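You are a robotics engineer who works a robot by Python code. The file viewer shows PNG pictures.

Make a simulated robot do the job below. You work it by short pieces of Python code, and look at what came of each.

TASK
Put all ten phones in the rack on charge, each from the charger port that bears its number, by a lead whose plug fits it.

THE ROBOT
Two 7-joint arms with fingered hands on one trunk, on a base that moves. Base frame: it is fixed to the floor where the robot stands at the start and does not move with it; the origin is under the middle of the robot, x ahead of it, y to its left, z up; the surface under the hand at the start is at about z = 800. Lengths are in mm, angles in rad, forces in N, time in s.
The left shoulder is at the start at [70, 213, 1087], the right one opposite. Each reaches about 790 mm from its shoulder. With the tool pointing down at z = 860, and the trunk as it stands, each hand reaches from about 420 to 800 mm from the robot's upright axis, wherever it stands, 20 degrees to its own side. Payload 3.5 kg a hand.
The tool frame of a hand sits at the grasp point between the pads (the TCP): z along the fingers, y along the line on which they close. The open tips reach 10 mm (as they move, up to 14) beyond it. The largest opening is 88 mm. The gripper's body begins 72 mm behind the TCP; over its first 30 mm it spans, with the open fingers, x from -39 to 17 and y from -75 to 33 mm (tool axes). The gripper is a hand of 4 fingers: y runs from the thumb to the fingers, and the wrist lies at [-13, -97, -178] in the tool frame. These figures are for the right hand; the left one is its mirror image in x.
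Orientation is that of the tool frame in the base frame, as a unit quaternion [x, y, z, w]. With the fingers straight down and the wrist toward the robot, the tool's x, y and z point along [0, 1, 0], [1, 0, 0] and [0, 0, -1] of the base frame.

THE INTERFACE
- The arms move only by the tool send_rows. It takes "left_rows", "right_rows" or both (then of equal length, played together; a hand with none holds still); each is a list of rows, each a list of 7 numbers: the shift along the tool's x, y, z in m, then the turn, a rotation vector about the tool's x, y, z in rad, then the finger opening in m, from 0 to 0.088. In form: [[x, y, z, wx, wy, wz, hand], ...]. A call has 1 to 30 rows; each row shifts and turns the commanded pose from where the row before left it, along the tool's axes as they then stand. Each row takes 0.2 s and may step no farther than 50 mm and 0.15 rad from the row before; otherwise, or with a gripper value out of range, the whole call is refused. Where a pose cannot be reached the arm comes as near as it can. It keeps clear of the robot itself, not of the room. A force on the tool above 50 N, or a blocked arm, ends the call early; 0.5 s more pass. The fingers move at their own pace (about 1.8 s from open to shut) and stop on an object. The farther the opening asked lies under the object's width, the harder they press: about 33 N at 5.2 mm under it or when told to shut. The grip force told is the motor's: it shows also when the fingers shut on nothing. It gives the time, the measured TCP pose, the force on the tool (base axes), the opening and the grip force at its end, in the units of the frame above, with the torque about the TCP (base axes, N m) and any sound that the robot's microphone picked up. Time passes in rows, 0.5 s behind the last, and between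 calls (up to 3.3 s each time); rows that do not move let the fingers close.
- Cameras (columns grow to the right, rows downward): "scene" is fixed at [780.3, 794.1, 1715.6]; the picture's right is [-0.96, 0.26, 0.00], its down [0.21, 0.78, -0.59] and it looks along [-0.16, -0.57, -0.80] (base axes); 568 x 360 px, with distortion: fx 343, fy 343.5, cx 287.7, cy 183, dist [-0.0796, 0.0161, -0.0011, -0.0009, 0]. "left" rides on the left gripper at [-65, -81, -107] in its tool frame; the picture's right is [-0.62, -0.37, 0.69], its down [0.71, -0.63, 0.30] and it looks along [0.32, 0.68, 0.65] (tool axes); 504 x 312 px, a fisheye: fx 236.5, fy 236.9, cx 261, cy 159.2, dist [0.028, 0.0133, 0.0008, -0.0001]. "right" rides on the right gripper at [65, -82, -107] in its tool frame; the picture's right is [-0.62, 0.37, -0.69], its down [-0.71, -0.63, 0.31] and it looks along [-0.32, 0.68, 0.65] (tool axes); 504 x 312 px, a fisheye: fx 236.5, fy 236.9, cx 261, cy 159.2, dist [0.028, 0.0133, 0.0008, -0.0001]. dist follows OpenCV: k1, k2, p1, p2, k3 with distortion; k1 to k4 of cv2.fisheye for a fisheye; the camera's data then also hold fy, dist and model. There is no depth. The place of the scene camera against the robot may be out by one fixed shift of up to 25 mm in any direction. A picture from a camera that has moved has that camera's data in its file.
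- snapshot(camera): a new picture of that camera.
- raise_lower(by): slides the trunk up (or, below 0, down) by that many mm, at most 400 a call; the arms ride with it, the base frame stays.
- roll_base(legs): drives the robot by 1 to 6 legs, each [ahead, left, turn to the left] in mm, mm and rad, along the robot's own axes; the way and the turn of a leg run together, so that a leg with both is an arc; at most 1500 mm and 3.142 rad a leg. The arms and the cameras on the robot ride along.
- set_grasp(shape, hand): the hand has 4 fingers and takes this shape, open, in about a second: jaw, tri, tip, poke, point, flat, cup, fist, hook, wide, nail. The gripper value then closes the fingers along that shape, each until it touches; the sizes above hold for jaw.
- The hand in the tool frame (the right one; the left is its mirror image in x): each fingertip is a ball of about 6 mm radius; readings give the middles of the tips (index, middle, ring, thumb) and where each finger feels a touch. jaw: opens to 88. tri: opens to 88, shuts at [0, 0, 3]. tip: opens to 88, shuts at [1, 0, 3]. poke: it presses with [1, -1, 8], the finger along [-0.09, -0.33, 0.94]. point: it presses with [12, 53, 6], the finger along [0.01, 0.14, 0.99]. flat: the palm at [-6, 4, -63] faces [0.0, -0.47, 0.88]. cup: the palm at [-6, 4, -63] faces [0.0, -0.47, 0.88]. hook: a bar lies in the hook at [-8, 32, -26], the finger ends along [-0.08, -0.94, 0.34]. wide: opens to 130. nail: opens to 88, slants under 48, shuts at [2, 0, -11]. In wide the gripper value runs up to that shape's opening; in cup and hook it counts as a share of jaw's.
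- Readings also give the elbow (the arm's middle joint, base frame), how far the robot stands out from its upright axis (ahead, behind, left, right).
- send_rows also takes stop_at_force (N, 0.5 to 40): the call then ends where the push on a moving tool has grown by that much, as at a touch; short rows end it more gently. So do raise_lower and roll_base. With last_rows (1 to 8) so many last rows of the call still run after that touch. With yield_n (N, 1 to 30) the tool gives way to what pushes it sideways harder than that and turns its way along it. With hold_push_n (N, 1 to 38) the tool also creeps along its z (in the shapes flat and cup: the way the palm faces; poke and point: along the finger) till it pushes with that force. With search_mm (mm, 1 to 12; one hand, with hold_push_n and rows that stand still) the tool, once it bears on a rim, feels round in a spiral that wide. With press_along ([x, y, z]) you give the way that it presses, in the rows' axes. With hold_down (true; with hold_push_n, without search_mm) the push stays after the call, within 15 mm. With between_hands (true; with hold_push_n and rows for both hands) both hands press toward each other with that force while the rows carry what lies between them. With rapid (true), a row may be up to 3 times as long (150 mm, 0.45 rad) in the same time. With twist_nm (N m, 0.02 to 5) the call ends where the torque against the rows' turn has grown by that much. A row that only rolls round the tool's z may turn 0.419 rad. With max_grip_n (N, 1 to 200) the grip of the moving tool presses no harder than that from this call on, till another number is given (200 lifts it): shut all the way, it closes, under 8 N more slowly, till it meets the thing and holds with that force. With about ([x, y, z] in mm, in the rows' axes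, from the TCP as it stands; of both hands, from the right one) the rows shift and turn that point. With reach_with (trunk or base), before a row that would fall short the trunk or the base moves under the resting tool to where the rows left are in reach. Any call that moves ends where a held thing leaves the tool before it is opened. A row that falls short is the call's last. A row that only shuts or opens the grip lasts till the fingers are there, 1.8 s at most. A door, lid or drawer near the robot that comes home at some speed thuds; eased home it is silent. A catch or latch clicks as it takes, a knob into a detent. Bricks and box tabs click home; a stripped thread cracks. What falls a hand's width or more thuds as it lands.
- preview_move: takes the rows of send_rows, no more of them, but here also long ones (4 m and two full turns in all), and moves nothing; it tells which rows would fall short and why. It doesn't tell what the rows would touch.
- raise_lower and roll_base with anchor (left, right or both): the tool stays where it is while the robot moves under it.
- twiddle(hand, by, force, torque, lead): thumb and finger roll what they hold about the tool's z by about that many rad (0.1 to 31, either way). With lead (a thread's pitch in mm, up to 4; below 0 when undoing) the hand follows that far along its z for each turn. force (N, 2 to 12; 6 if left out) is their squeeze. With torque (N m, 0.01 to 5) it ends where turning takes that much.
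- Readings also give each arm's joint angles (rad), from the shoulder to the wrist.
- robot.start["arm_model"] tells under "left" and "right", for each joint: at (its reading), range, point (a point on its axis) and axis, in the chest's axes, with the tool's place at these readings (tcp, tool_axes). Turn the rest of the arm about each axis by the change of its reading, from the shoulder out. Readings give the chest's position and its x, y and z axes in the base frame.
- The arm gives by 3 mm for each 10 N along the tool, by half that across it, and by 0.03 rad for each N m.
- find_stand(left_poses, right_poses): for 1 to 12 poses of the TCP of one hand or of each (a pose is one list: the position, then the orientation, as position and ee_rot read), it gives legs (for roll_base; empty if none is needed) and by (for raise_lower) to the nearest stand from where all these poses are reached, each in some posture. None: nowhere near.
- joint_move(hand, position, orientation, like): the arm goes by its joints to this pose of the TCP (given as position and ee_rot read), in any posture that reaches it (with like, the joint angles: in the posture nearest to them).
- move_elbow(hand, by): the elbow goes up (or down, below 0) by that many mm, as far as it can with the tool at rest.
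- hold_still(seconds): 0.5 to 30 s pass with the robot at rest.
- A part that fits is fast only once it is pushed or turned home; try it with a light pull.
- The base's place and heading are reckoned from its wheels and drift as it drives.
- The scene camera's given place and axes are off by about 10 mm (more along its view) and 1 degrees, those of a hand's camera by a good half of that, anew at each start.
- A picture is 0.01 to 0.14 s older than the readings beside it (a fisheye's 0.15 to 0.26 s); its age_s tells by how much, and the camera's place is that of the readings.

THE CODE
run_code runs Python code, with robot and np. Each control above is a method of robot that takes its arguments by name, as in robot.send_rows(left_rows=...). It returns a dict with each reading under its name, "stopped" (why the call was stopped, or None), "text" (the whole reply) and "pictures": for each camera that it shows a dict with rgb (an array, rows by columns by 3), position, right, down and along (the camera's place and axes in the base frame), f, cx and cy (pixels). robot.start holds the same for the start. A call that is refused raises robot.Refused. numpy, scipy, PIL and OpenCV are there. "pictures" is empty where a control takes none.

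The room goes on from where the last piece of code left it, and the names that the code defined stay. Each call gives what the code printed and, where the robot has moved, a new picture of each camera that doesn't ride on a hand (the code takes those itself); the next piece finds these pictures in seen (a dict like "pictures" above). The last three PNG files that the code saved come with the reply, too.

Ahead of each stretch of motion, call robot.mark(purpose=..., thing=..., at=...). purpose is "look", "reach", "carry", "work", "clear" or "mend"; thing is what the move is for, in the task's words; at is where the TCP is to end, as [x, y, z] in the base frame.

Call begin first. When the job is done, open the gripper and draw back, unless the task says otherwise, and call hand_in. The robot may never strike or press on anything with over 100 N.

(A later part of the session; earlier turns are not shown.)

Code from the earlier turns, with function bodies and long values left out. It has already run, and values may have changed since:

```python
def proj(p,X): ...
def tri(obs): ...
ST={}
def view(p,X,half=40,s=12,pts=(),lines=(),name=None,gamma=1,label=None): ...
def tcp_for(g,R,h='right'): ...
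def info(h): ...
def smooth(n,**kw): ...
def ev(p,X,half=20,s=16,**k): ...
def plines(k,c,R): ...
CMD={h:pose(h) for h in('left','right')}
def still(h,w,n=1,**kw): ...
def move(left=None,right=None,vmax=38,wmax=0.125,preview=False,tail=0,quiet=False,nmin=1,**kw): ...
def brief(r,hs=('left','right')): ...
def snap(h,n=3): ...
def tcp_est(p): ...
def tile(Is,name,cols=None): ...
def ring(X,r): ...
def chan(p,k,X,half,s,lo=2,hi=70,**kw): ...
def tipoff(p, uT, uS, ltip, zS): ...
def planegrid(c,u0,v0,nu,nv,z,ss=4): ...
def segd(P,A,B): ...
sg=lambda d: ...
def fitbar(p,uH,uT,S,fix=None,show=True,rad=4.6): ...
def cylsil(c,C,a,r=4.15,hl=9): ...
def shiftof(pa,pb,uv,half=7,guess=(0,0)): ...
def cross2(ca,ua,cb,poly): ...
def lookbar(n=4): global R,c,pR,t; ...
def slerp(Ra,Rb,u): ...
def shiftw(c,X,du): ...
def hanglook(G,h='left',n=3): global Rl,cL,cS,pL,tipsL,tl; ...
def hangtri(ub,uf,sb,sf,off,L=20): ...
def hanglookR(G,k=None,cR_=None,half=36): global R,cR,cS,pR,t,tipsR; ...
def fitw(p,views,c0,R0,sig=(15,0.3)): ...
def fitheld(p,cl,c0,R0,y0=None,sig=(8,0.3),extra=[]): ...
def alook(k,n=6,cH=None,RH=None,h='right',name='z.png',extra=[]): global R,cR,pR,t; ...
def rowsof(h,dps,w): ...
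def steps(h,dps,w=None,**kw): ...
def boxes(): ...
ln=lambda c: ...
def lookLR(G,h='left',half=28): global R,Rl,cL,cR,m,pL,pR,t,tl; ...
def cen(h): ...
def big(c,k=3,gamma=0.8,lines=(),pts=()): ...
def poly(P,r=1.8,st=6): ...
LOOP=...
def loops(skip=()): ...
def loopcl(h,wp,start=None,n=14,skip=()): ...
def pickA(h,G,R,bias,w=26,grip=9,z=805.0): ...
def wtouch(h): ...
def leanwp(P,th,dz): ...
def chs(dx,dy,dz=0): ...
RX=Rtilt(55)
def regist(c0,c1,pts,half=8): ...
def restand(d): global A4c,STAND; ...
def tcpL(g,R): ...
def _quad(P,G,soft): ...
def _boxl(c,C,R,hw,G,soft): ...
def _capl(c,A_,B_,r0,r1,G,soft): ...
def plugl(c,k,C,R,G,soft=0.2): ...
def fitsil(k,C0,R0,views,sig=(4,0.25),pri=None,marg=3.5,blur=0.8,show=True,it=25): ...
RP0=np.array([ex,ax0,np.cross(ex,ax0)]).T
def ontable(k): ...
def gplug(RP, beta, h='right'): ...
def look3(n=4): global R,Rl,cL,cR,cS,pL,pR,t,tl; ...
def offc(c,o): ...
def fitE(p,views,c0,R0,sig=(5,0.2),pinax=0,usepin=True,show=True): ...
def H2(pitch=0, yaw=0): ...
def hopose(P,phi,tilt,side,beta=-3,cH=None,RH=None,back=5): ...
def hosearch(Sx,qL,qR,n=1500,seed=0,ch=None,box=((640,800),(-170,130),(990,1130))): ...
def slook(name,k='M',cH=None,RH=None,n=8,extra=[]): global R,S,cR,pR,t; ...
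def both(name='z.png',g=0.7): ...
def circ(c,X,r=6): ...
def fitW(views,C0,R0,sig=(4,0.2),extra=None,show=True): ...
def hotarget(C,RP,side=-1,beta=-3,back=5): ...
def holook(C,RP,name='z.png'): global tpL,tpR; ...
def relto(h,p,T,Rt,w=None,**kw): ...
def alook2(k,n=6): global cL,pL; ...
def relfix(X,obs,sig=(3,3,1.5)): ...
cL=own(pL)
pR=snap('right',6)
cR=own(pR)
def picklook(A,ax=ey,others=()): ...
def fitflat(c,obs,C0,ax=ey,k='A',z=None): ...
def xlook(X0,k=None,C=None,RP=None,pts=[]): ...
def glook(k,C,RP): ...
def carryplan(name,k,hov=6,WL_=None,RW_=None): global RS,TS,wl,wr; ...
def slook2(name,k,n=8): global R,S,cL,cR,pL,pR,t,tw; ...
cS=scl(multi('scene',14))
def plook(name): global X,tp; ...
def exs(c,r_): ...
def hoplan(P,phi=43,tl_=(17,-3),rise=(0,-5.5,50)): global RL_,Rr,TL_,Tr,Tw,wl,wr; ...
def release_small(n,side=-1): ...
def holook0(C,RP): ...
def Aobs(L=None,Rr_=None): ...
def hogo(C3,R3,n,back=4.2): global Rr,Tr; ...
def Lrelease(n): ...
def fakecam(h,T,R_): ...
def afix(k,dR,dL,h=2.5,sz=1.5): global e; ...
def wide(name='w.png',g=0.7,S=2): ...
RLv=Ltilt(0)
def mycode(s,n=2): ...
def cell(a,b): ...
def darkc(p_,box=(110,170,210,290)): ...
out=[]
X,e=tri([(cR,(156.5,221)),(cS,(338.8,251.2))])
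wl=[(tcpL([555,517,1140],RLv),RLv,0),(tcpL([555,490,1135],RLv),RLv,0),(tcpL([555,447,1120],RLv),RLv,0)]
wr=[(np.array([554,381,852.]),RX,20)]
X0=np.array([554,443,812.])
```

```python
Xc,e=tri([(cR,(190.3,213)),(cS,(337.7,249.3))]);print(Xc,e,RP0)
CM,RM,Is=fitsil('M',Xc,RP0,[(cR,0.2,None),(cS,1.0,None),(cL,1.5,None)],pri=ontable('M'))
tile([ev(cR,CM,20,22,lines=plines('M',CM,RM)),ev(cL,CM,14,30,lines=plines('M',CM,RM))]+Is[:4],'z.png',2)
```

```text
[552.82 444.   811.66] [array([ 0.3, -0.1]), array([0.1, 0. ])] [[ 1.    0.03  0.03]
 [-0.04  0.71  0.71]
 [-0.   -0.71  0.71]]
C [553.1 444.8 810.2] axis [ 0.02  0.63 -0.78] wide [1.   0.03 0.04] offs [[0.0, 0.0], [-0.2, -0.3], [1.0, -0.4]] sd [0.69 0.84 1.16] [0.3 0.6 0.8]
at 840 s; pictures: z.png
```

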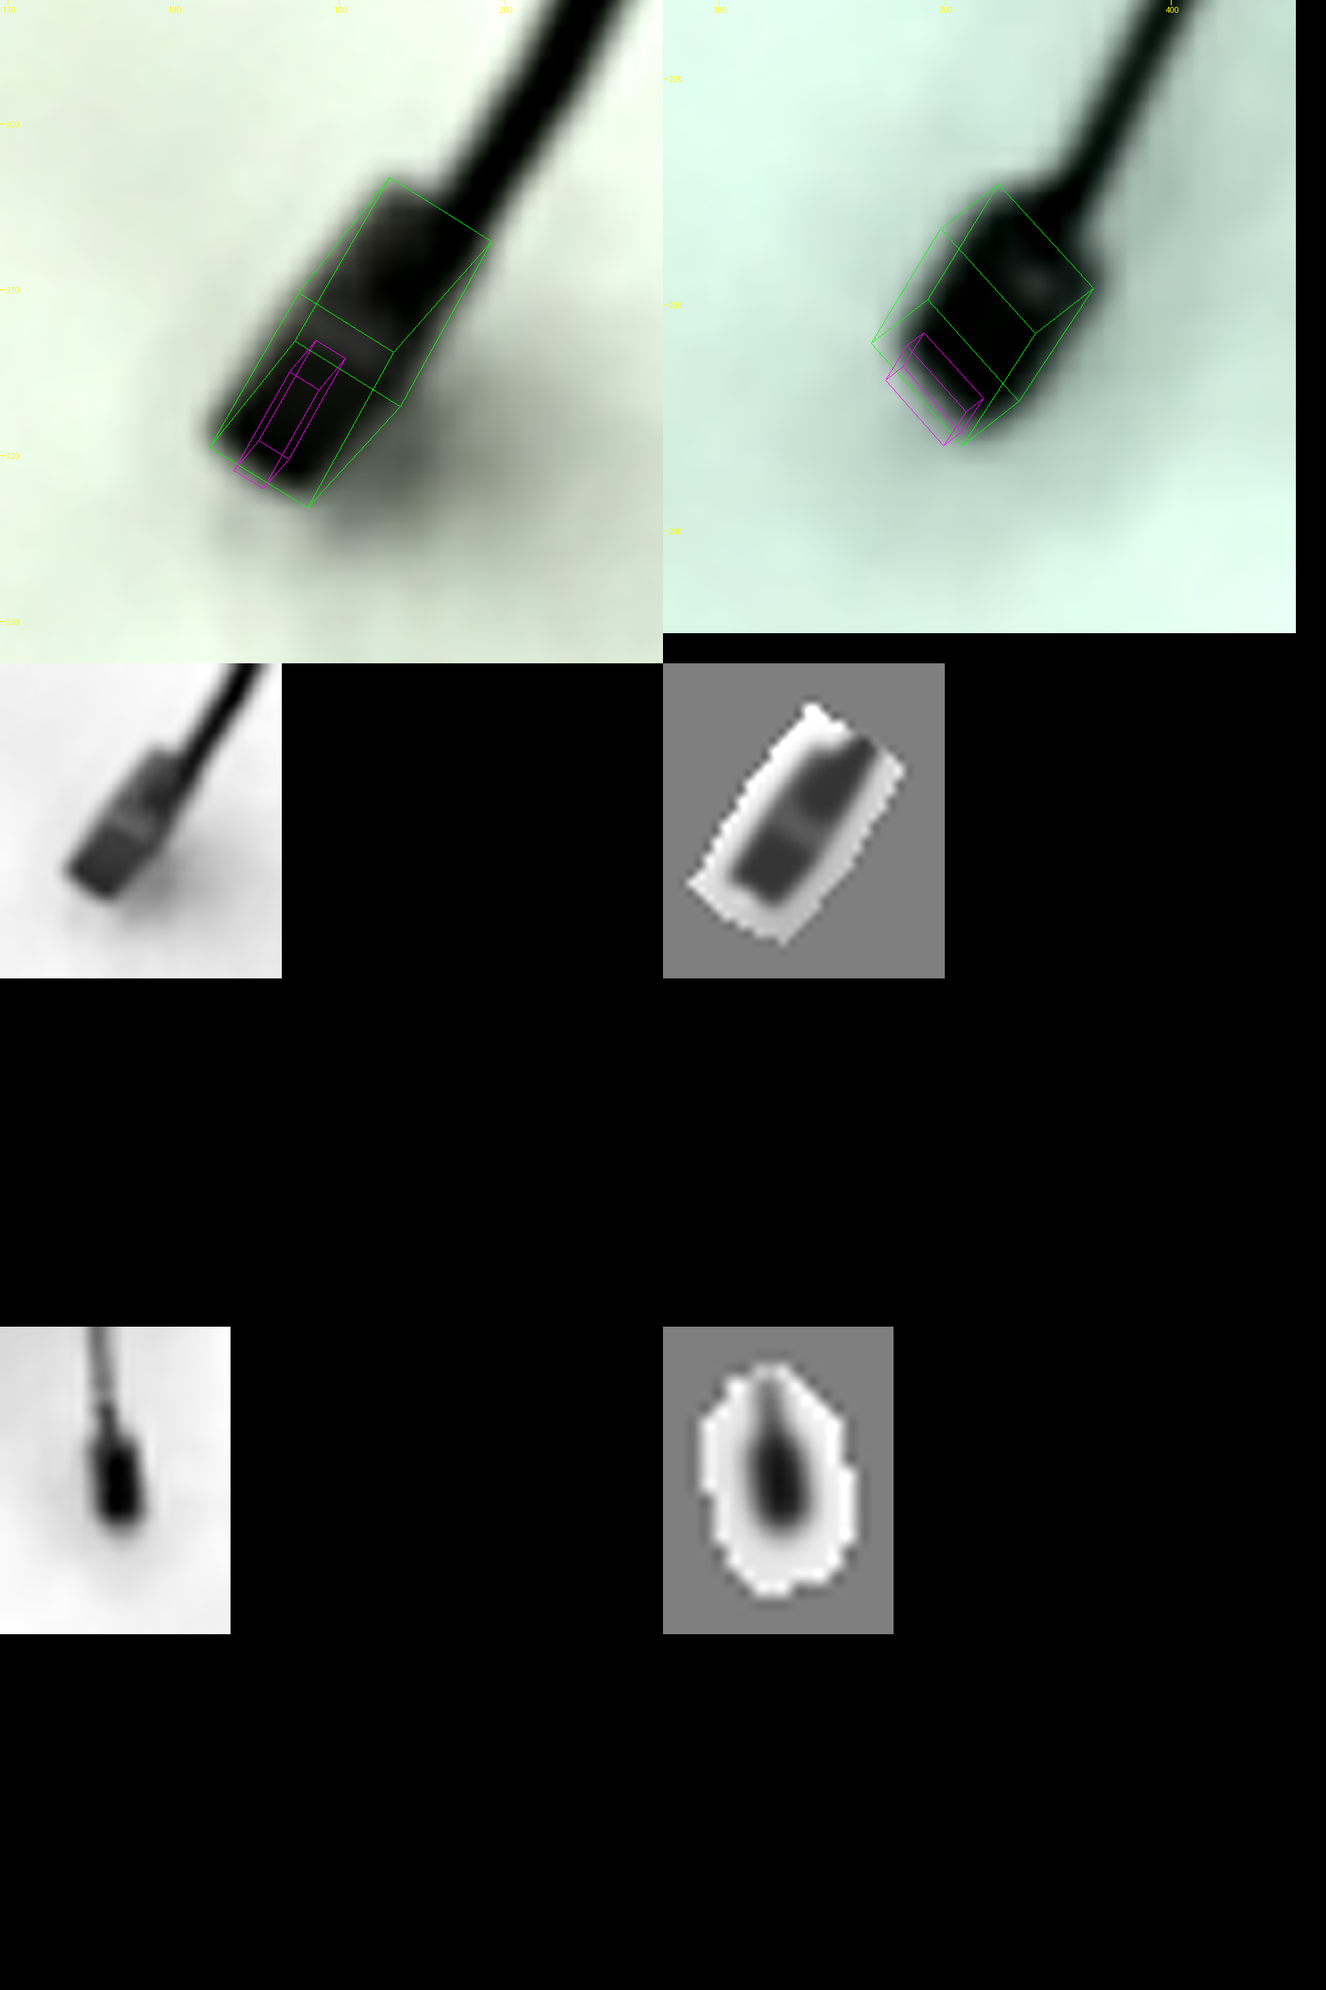

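```python
Rr=gplug(RM,-5.5);g=CM-RM[:,1]*4.8-0.6*Rr[:,0]
T=tcp_for(g,Rr);t,R=tcp_est(pR);d=(CMD['right'][0]-t)*0.7;print(d)
r=move(right=[(T+d-Rr[:,2]*18-Rr[:,0]*4,slerp(CMD['right'][1],Rr,.6),19),(T+d,Rr,19)],nmin=7,tail=1)
look3(6);glook('M',CM,RM)
```

```text
[ 1.17 -0.59 -0.63]
t 841.5 stopped=None
 right p=[552.7, 439.2, 813.8] F=[0.2, 0.8, 0.0] w=17.8 g=0.1 q=[ 1.61  0.73  0.49  2.06 -0.55  0.49 -0.76]
  err right [-1.5  0.5 -0.5] [ 0.2  0.3 -0.2]
pinch in plug [-0.9 -3.9 -1.5]
at 842 s; pictures: scene, z.png
```

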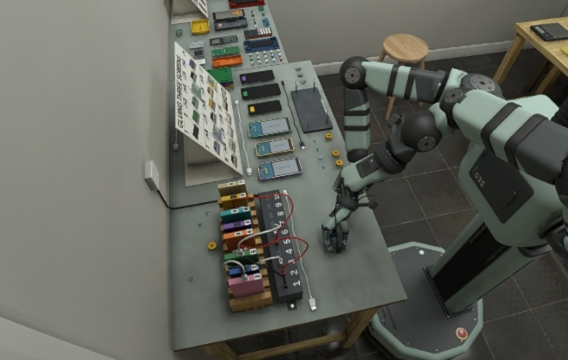

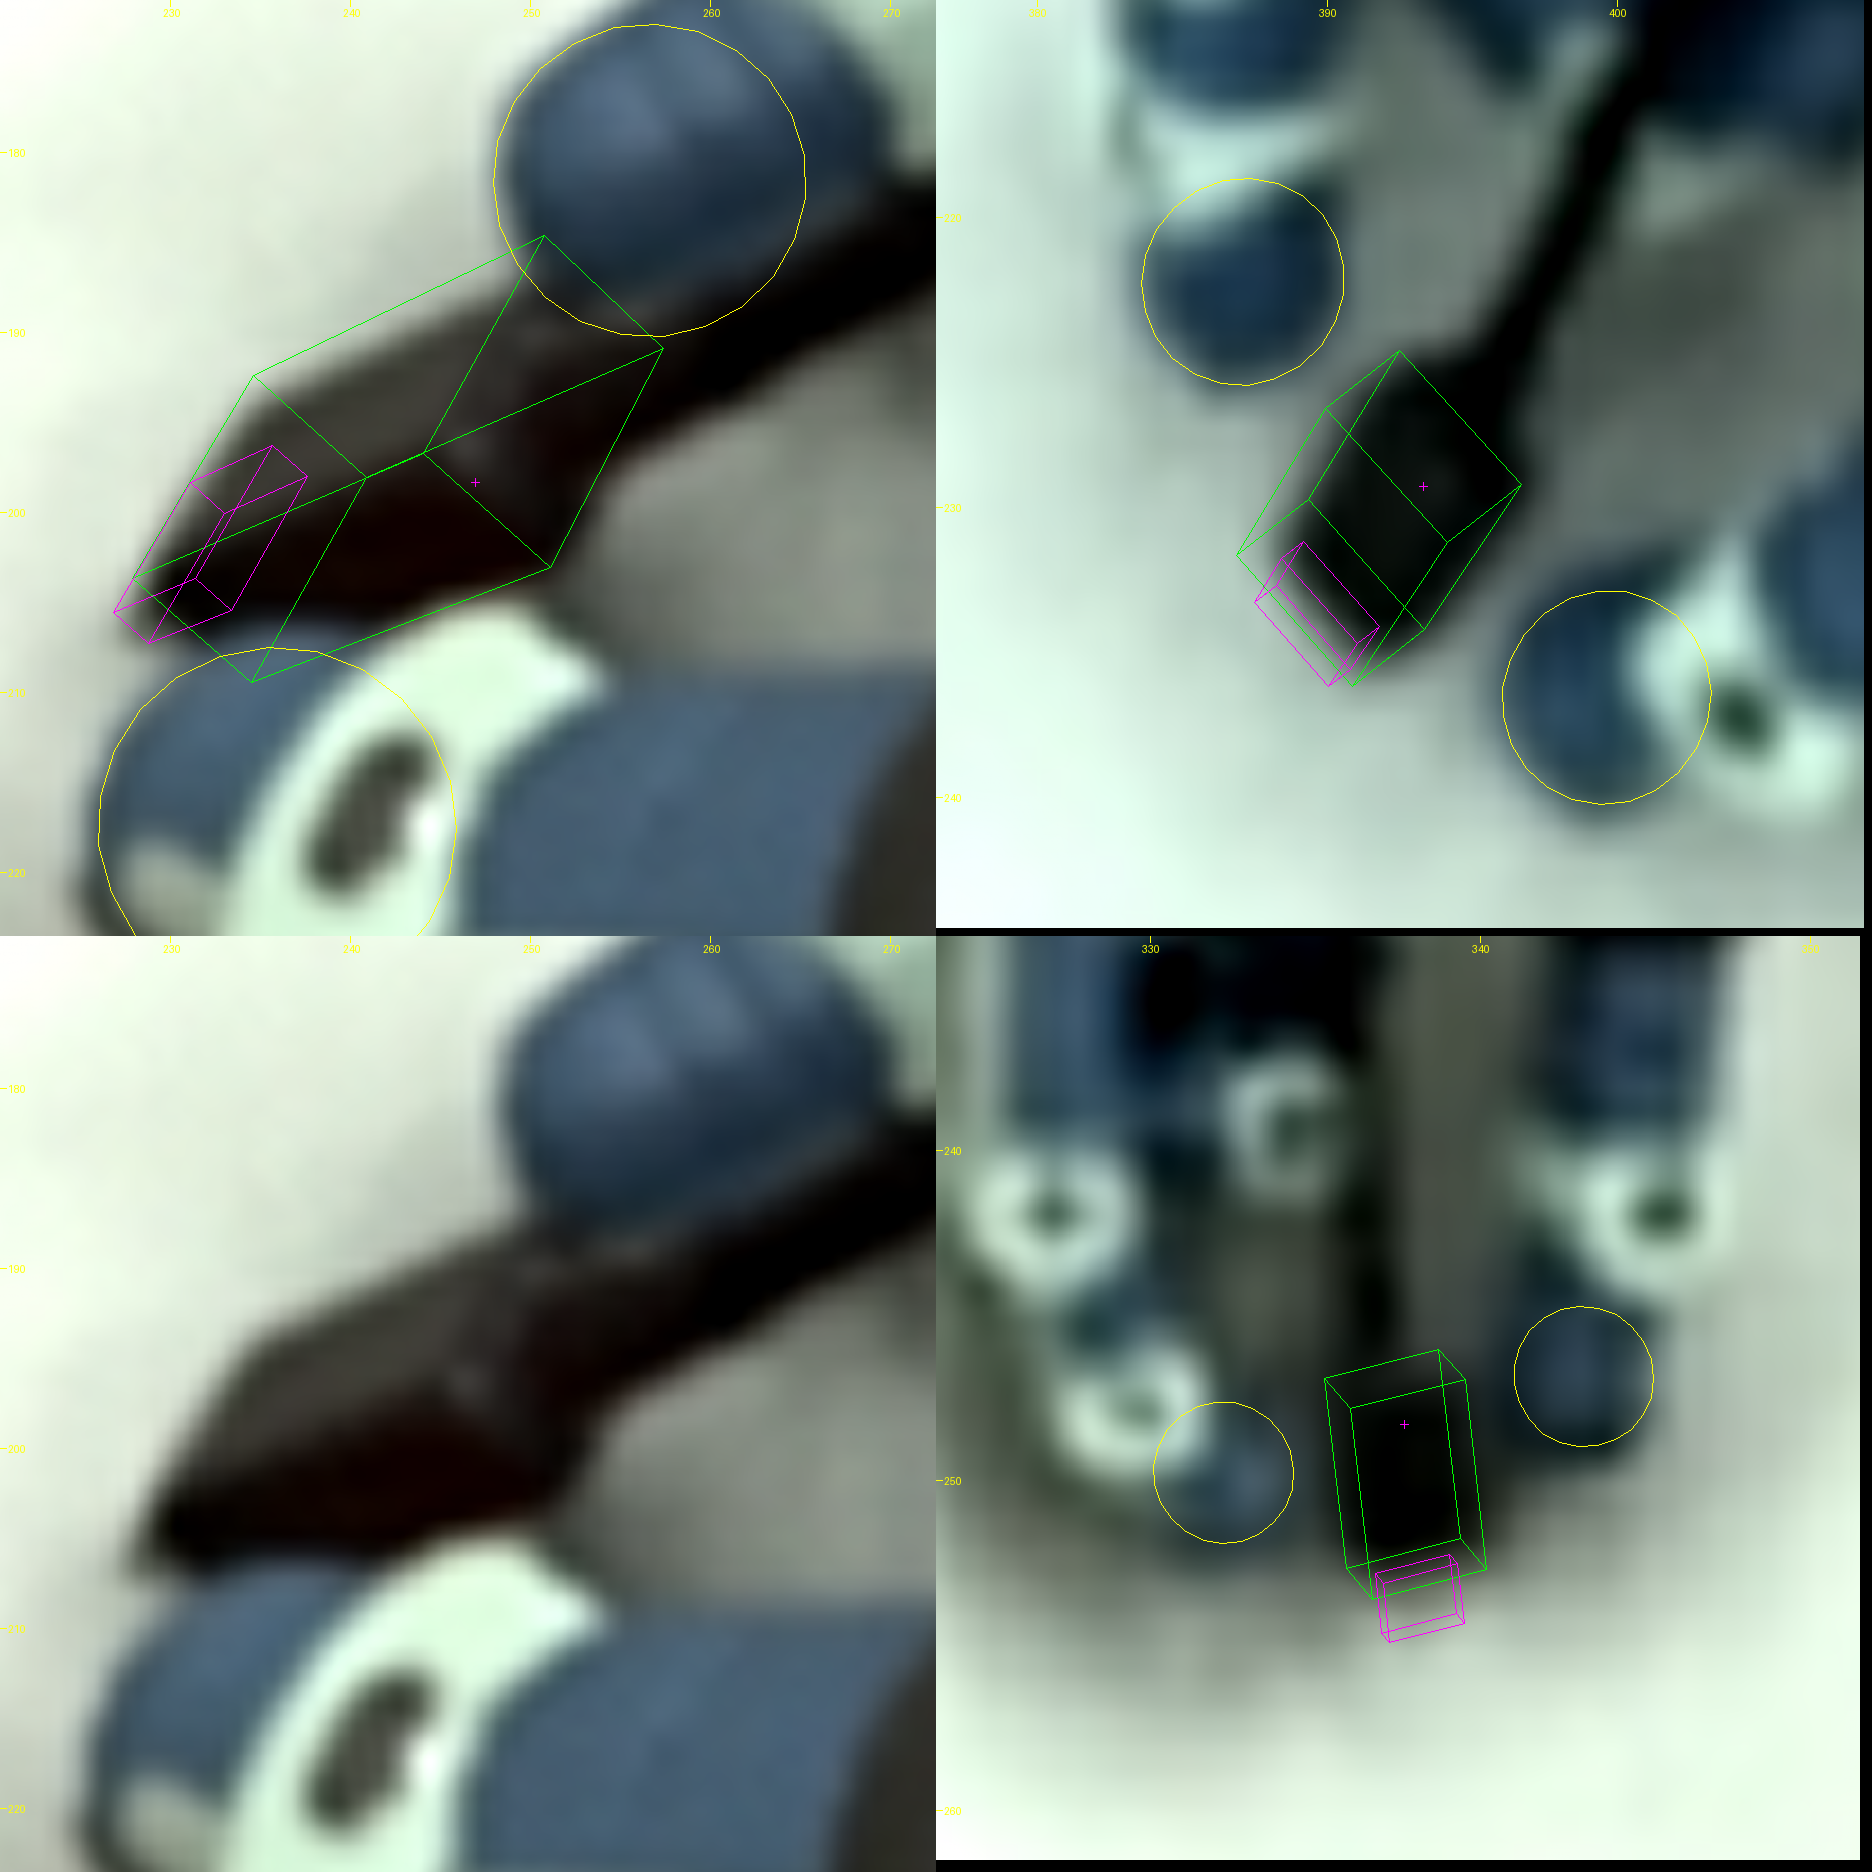

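```python
mx,my,mz=5.2,9.0,3.0
oR2=[((mx,my,mz),(234.5,194)),((-mx,my,mz),(228,205.3)),((-mx,-my,mz),(245,197.8)),((-mx,-my,-mz),(251.8,203.5)),((mx,my,mz),(mx,-my,mz),(242,190)),((mx,my,mz),(mx,-my,mz),(247,187.7))]
oL2=[((mx,-my,mz),(392.8,224.7)),((-mx,-my,-mz),(397.2,229)),((mx,my,mz),(387.7,231.5)),((-mx,my,mz),(391.5,236))]
C2,R2=fitW([(cR,0.2,oR2),(cL,1.0,oL2)],CM,RM,sig=(2,0.06),extra=lambda c,r_:[ontable('M')(c,r_)]);print(C2,R2[:,1],R2[:,0])
glook('M',C2,R2);print('axis in hand',R.T@R2,ST['right_fingertips'])
```

```text
res [-0.1 -0.3 -0.  -0.5  0.  -0.2 -0.1  0.4 -0.2 -0.2 -1.7  1.2  0.5 -0.5  0.4 -0.2  0.6 -0.3] offs [-0.   0.   0.3 -0.9] 
 d(local) [-1.6 -1.6  0.1] rot(local) [1.4 0.5 2.2]
[551.38 443.89 811.42] [-0.02  0.64 -0.76] [1.   0.05 0.01]
pinch in plug [ 0.7 -2.4 -1.5]
axis in hand [[-0.01 -0.07  1.  ]
 [ 1.   -0.04  0.  ]
 [ 0.04  1.    0.07]] [[-0.6, 15.7, 3.8], [-6.8, -2.3, -38.7], [-20.5, -5.6, -47.0], [0.5, -17.2, 3.0]]
at 842 s; pictures: z.png
```

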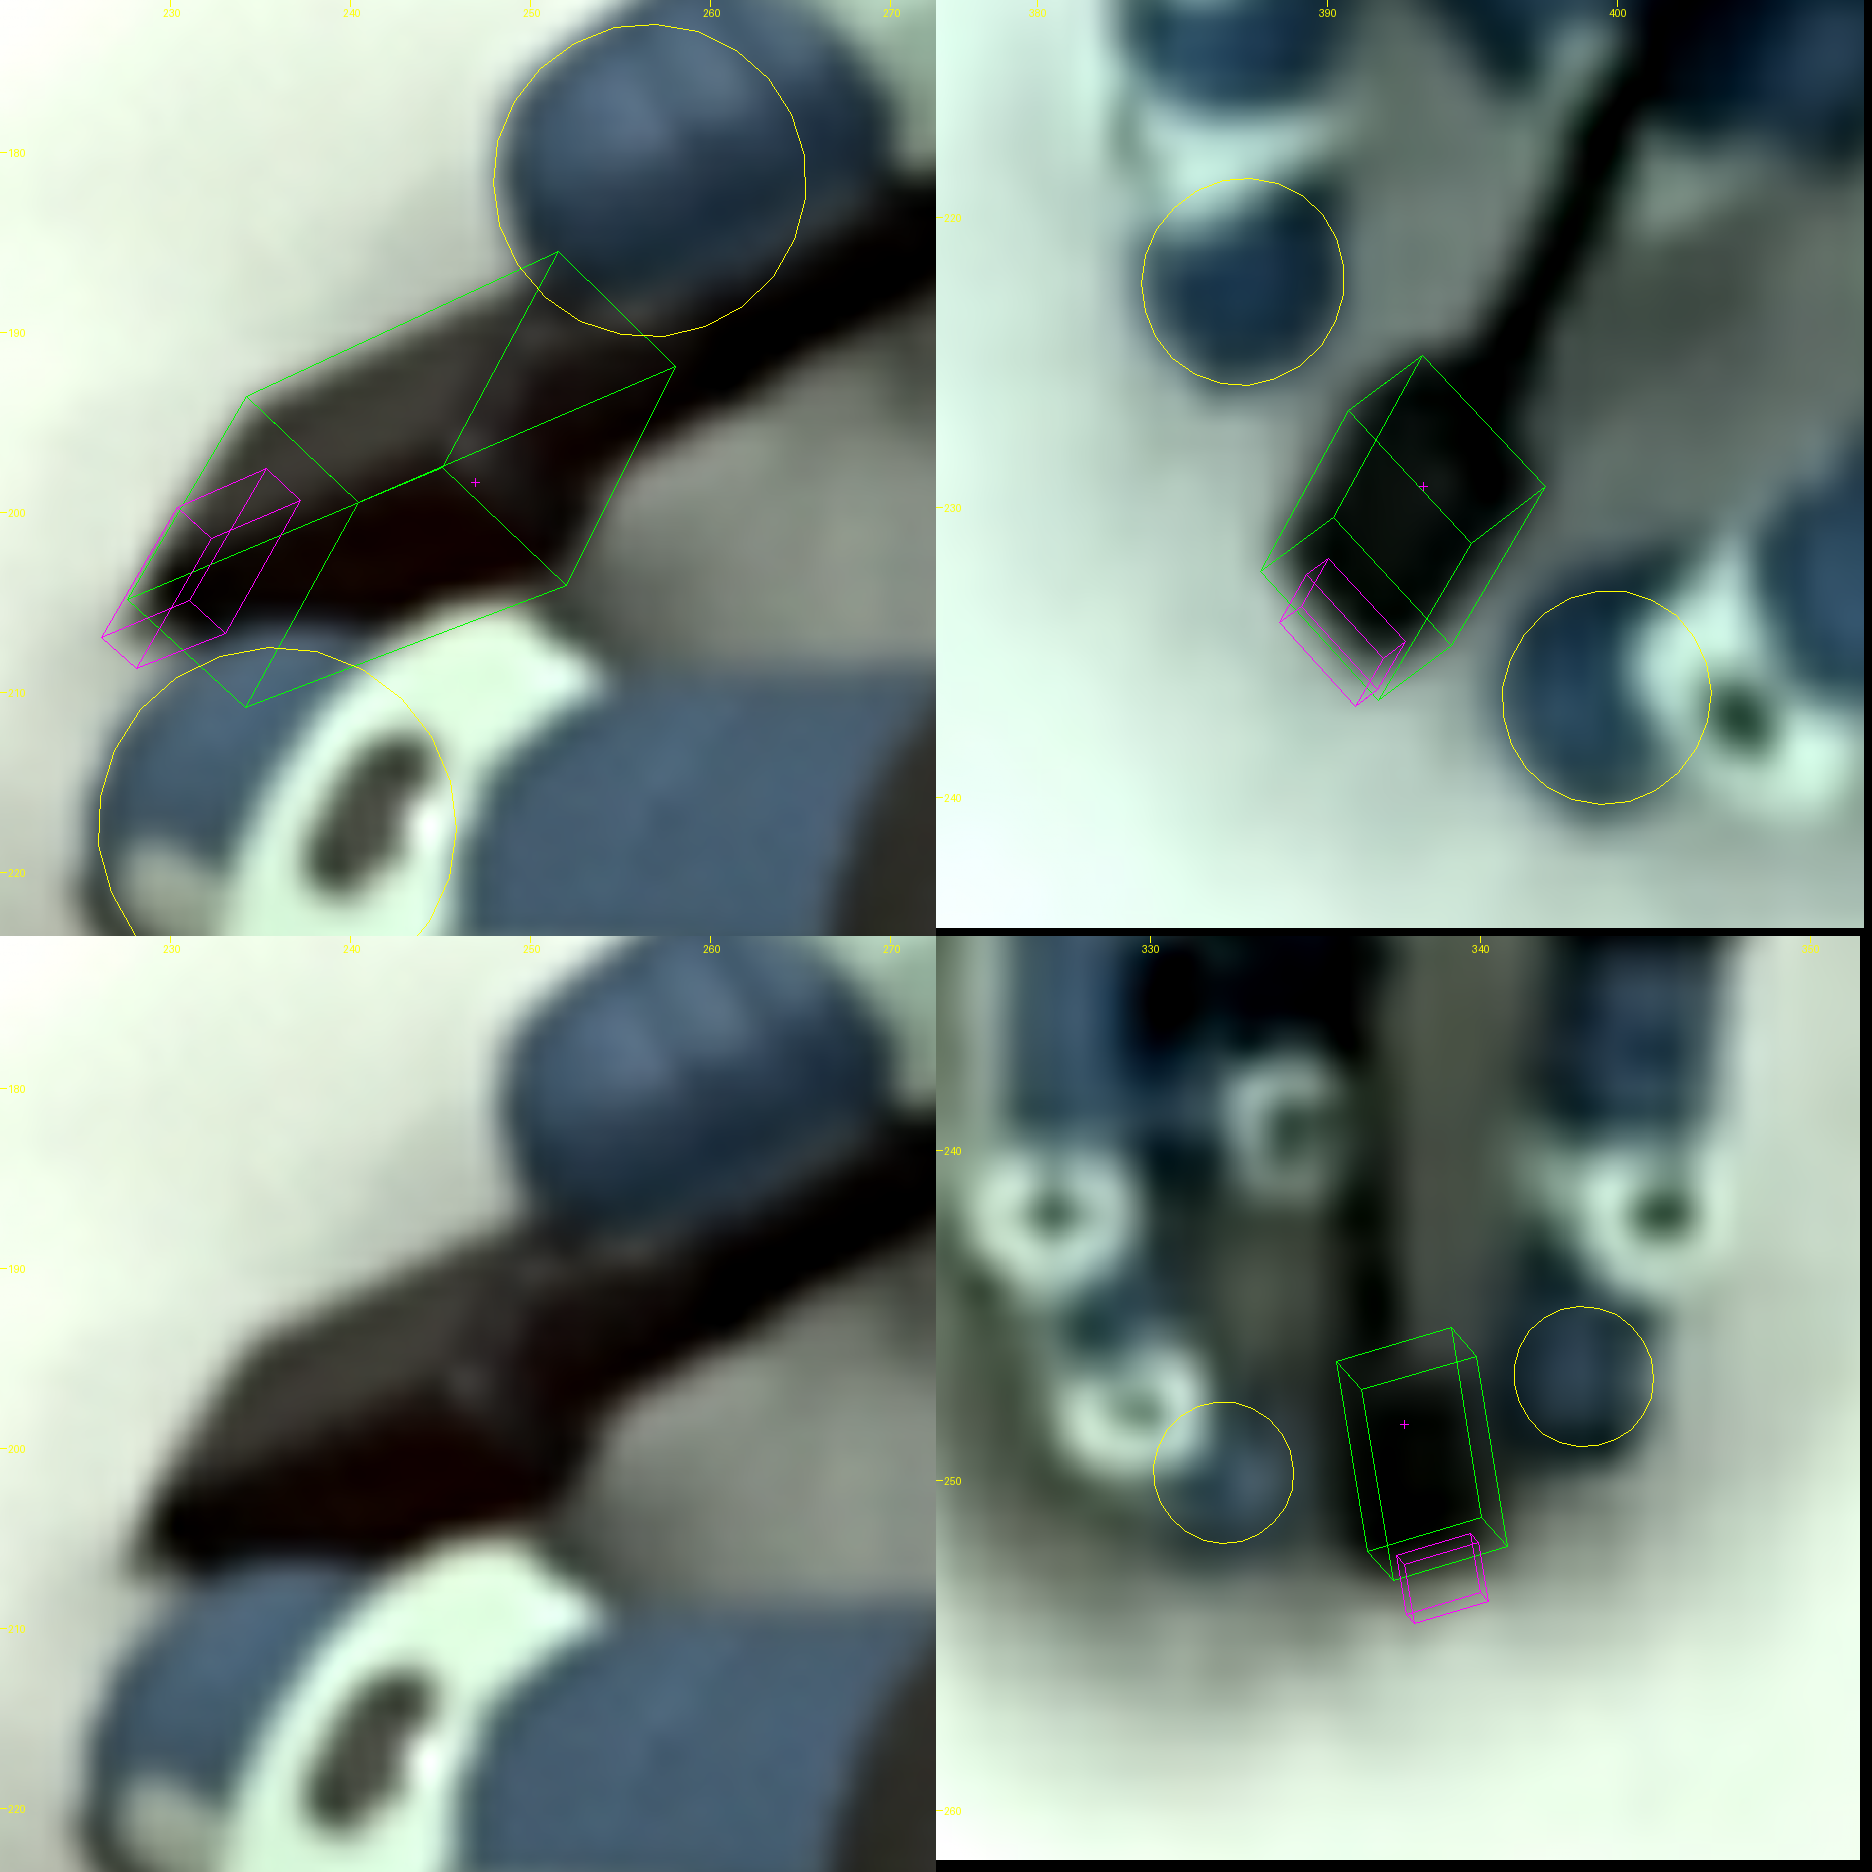

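```python
r=still('right',0,2,max_grip_n=7);r=still('right',0,1,max_grip_n=9);brief(r,['right']);info('right')
look3(8);glook('M',C2,R2)
```

```text
t 843.7 stopped=None
 right p=[552.6, 439.1, 813.8] F=[0.42, 0.11, 0.33] w=5.7 g=9.9 q=[ 1.61  0.73  0.49  2.06 -0.55  0.49 -0.76]
   touch [[0.5, 6.7, 2.0], None, None, [0.0, -5.1, 3.4]]
  tips [[1.0, 9.1, 4.2], [-0.4, -9.2, 2.7]] mid [552.6 441.7 811.6] touch [[0.5, 6.7, 2.0], None, None, [0.0, -5.1, 3.4]]
pinch in plug [ 1.4 -2.5 -1.2]
at 844 s; pictures: scene, z.png
```

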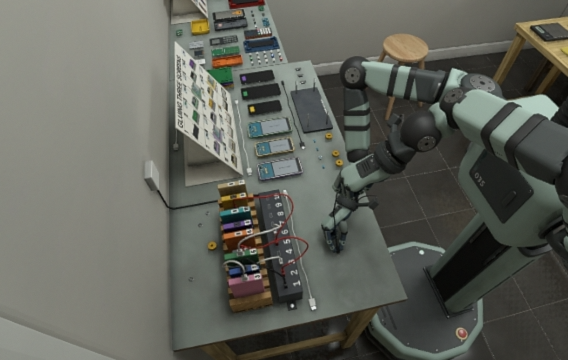

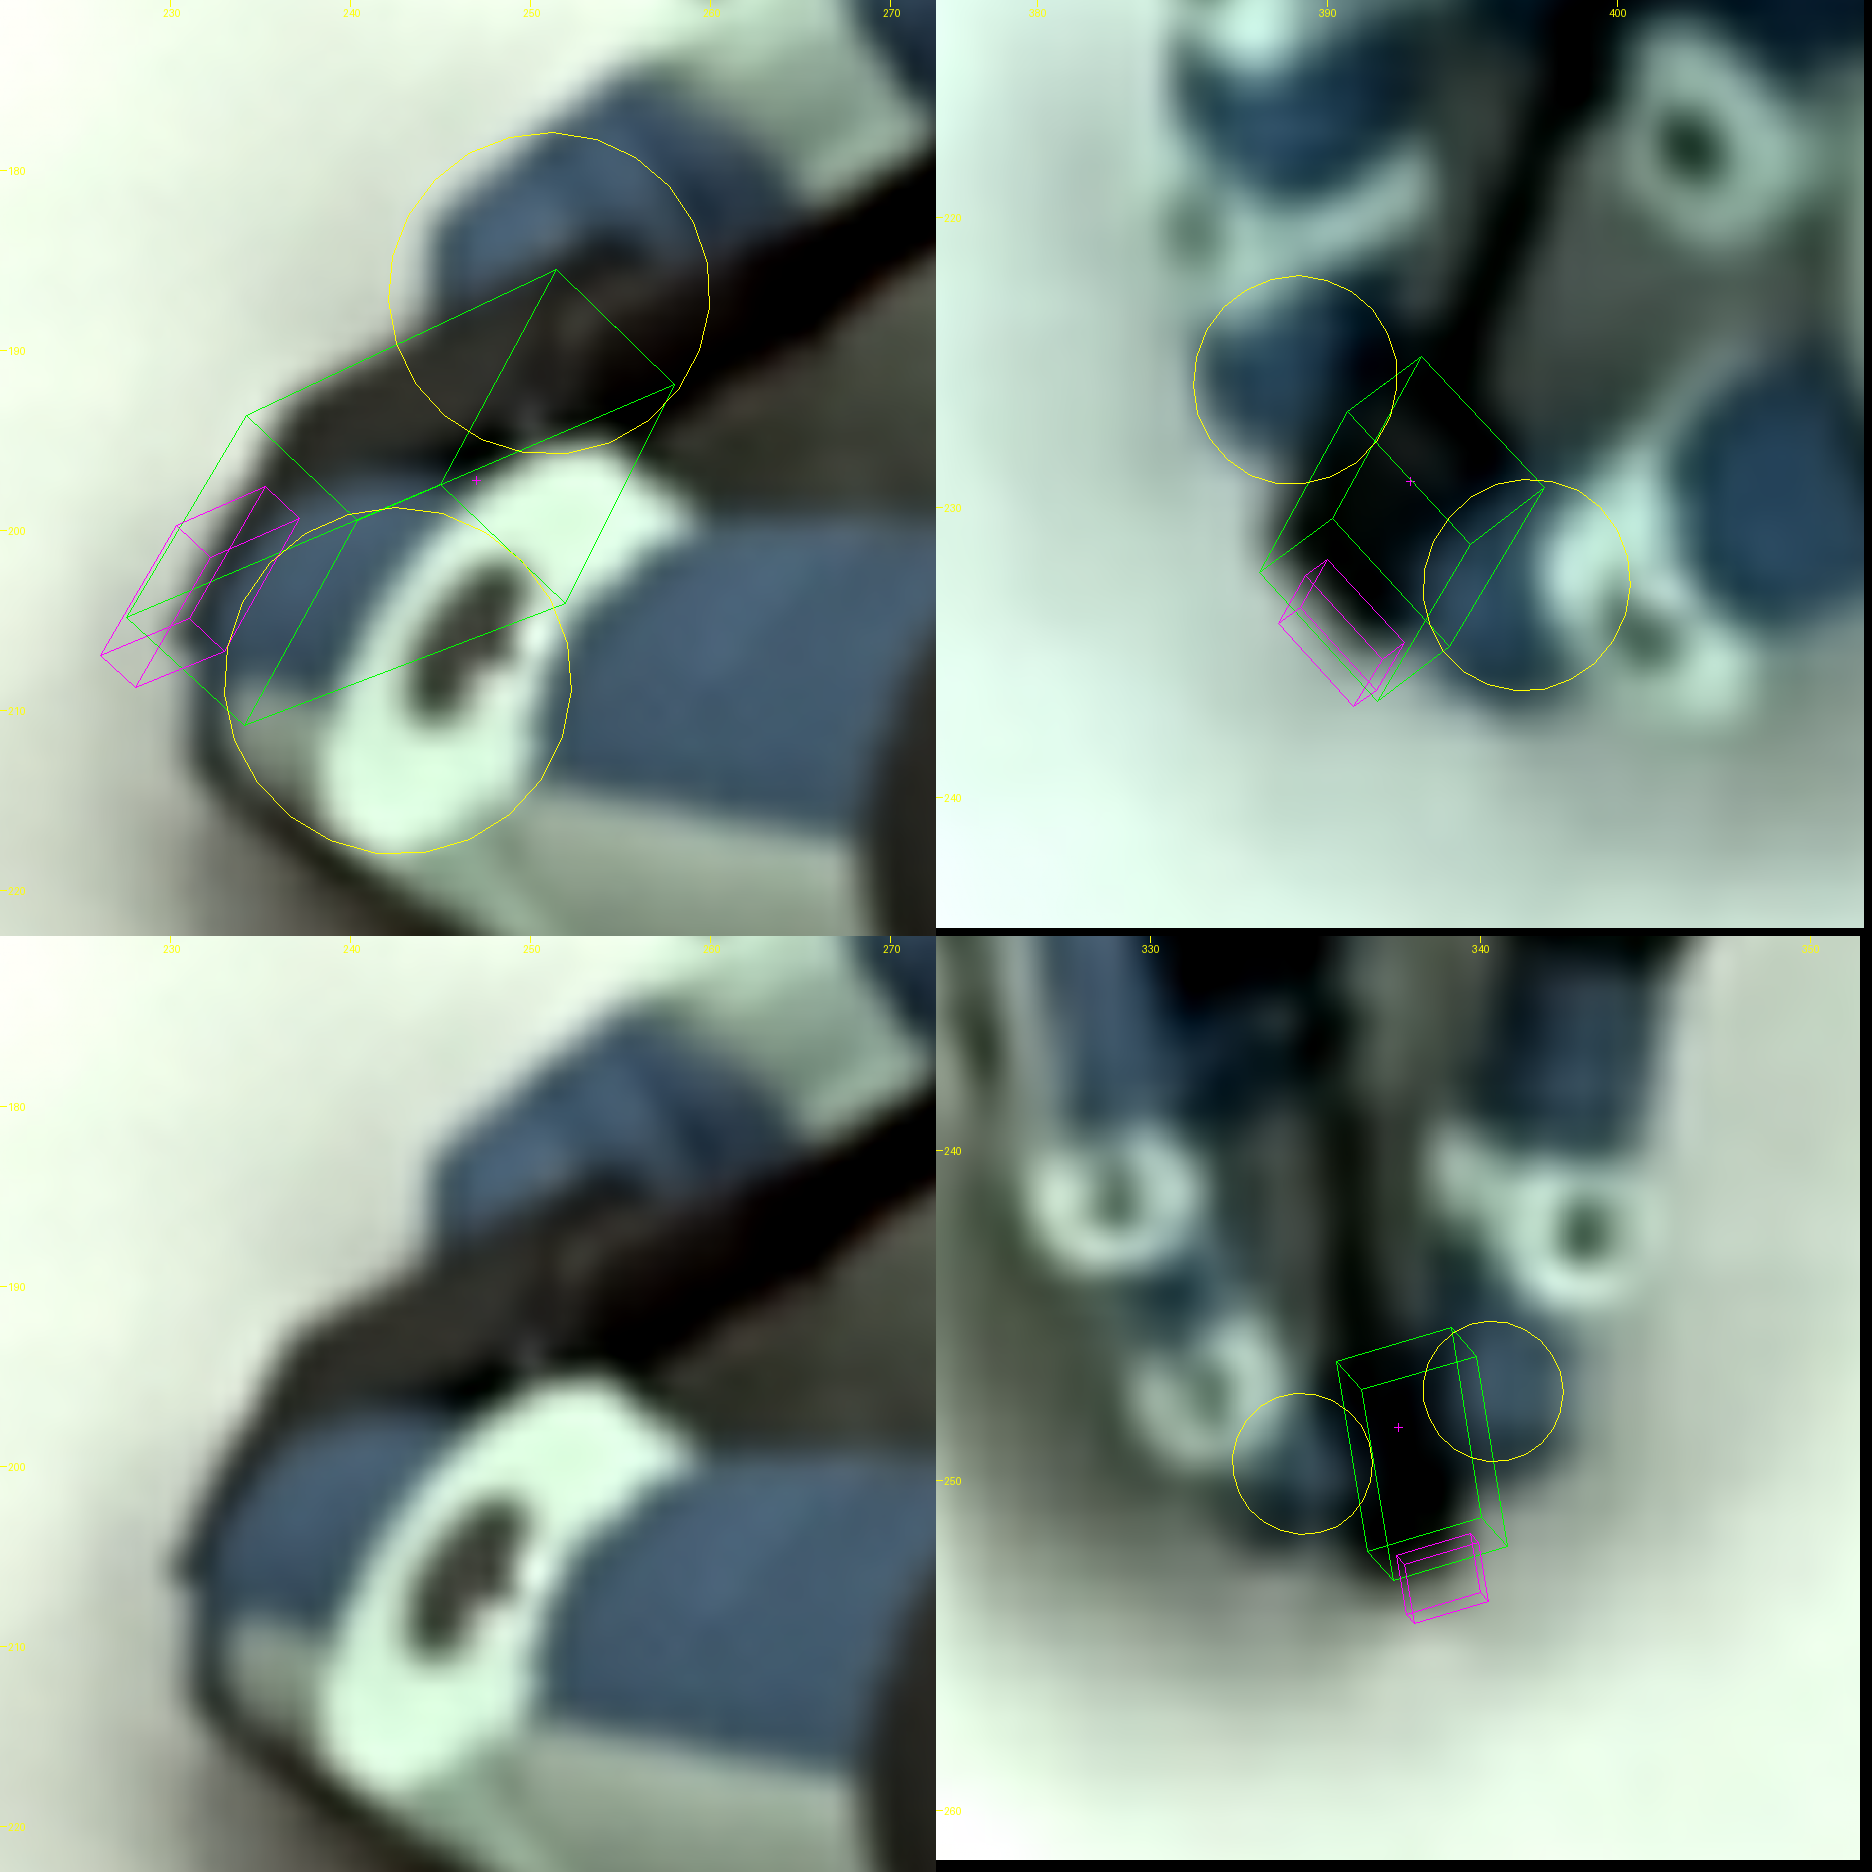

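```python
oR3=[((mx,-my,mz),(254.3,183.3)),((mx,my,mz),(236.7,192.7)),((-mx,-my,mz),(248.3,195.3)),((-3.45,15,0.95),(229.8,206)),((mx,my,mz),(-mx,my,mz),(233.5,198.3))]
oL3=[((mx,my,mz),(387.4,231.2)),((-mx,my,mz),(391.3,235.5))]
cM,RMh=fitE(pR,[(cR,0.2,oR3),(cL,0.7,oL3)],R.T@(C2-t),R.T@R2,sig=(5,0.08))
LL=[(np.array(v,float),(255,255,0)) for v in LOOP.values()]
tile([view(cL,(750,420,960),110,8,gamma=0.7,lines=LL)],'z.png',1);tile([view(cS,(750,420,960),64,14,gamma=0.7,lines=LL)],'s.png',1)
```

```text
res [-0.3  0.1  0.2 -0.3  0.1 -0.1 -0.5 -0.1  0.4 -0.   0.   0.2 -0.1] offs [ 0.   0.  -0.3  0.2] 
 c [0.8 0.3 4.6] axis [-0.09 -0.07  0.99] wide [0.02 1.   0.07] pinch in plug [-0.  -1.1 -0.6]
at 844 s; pictures: z.png, s.png
```

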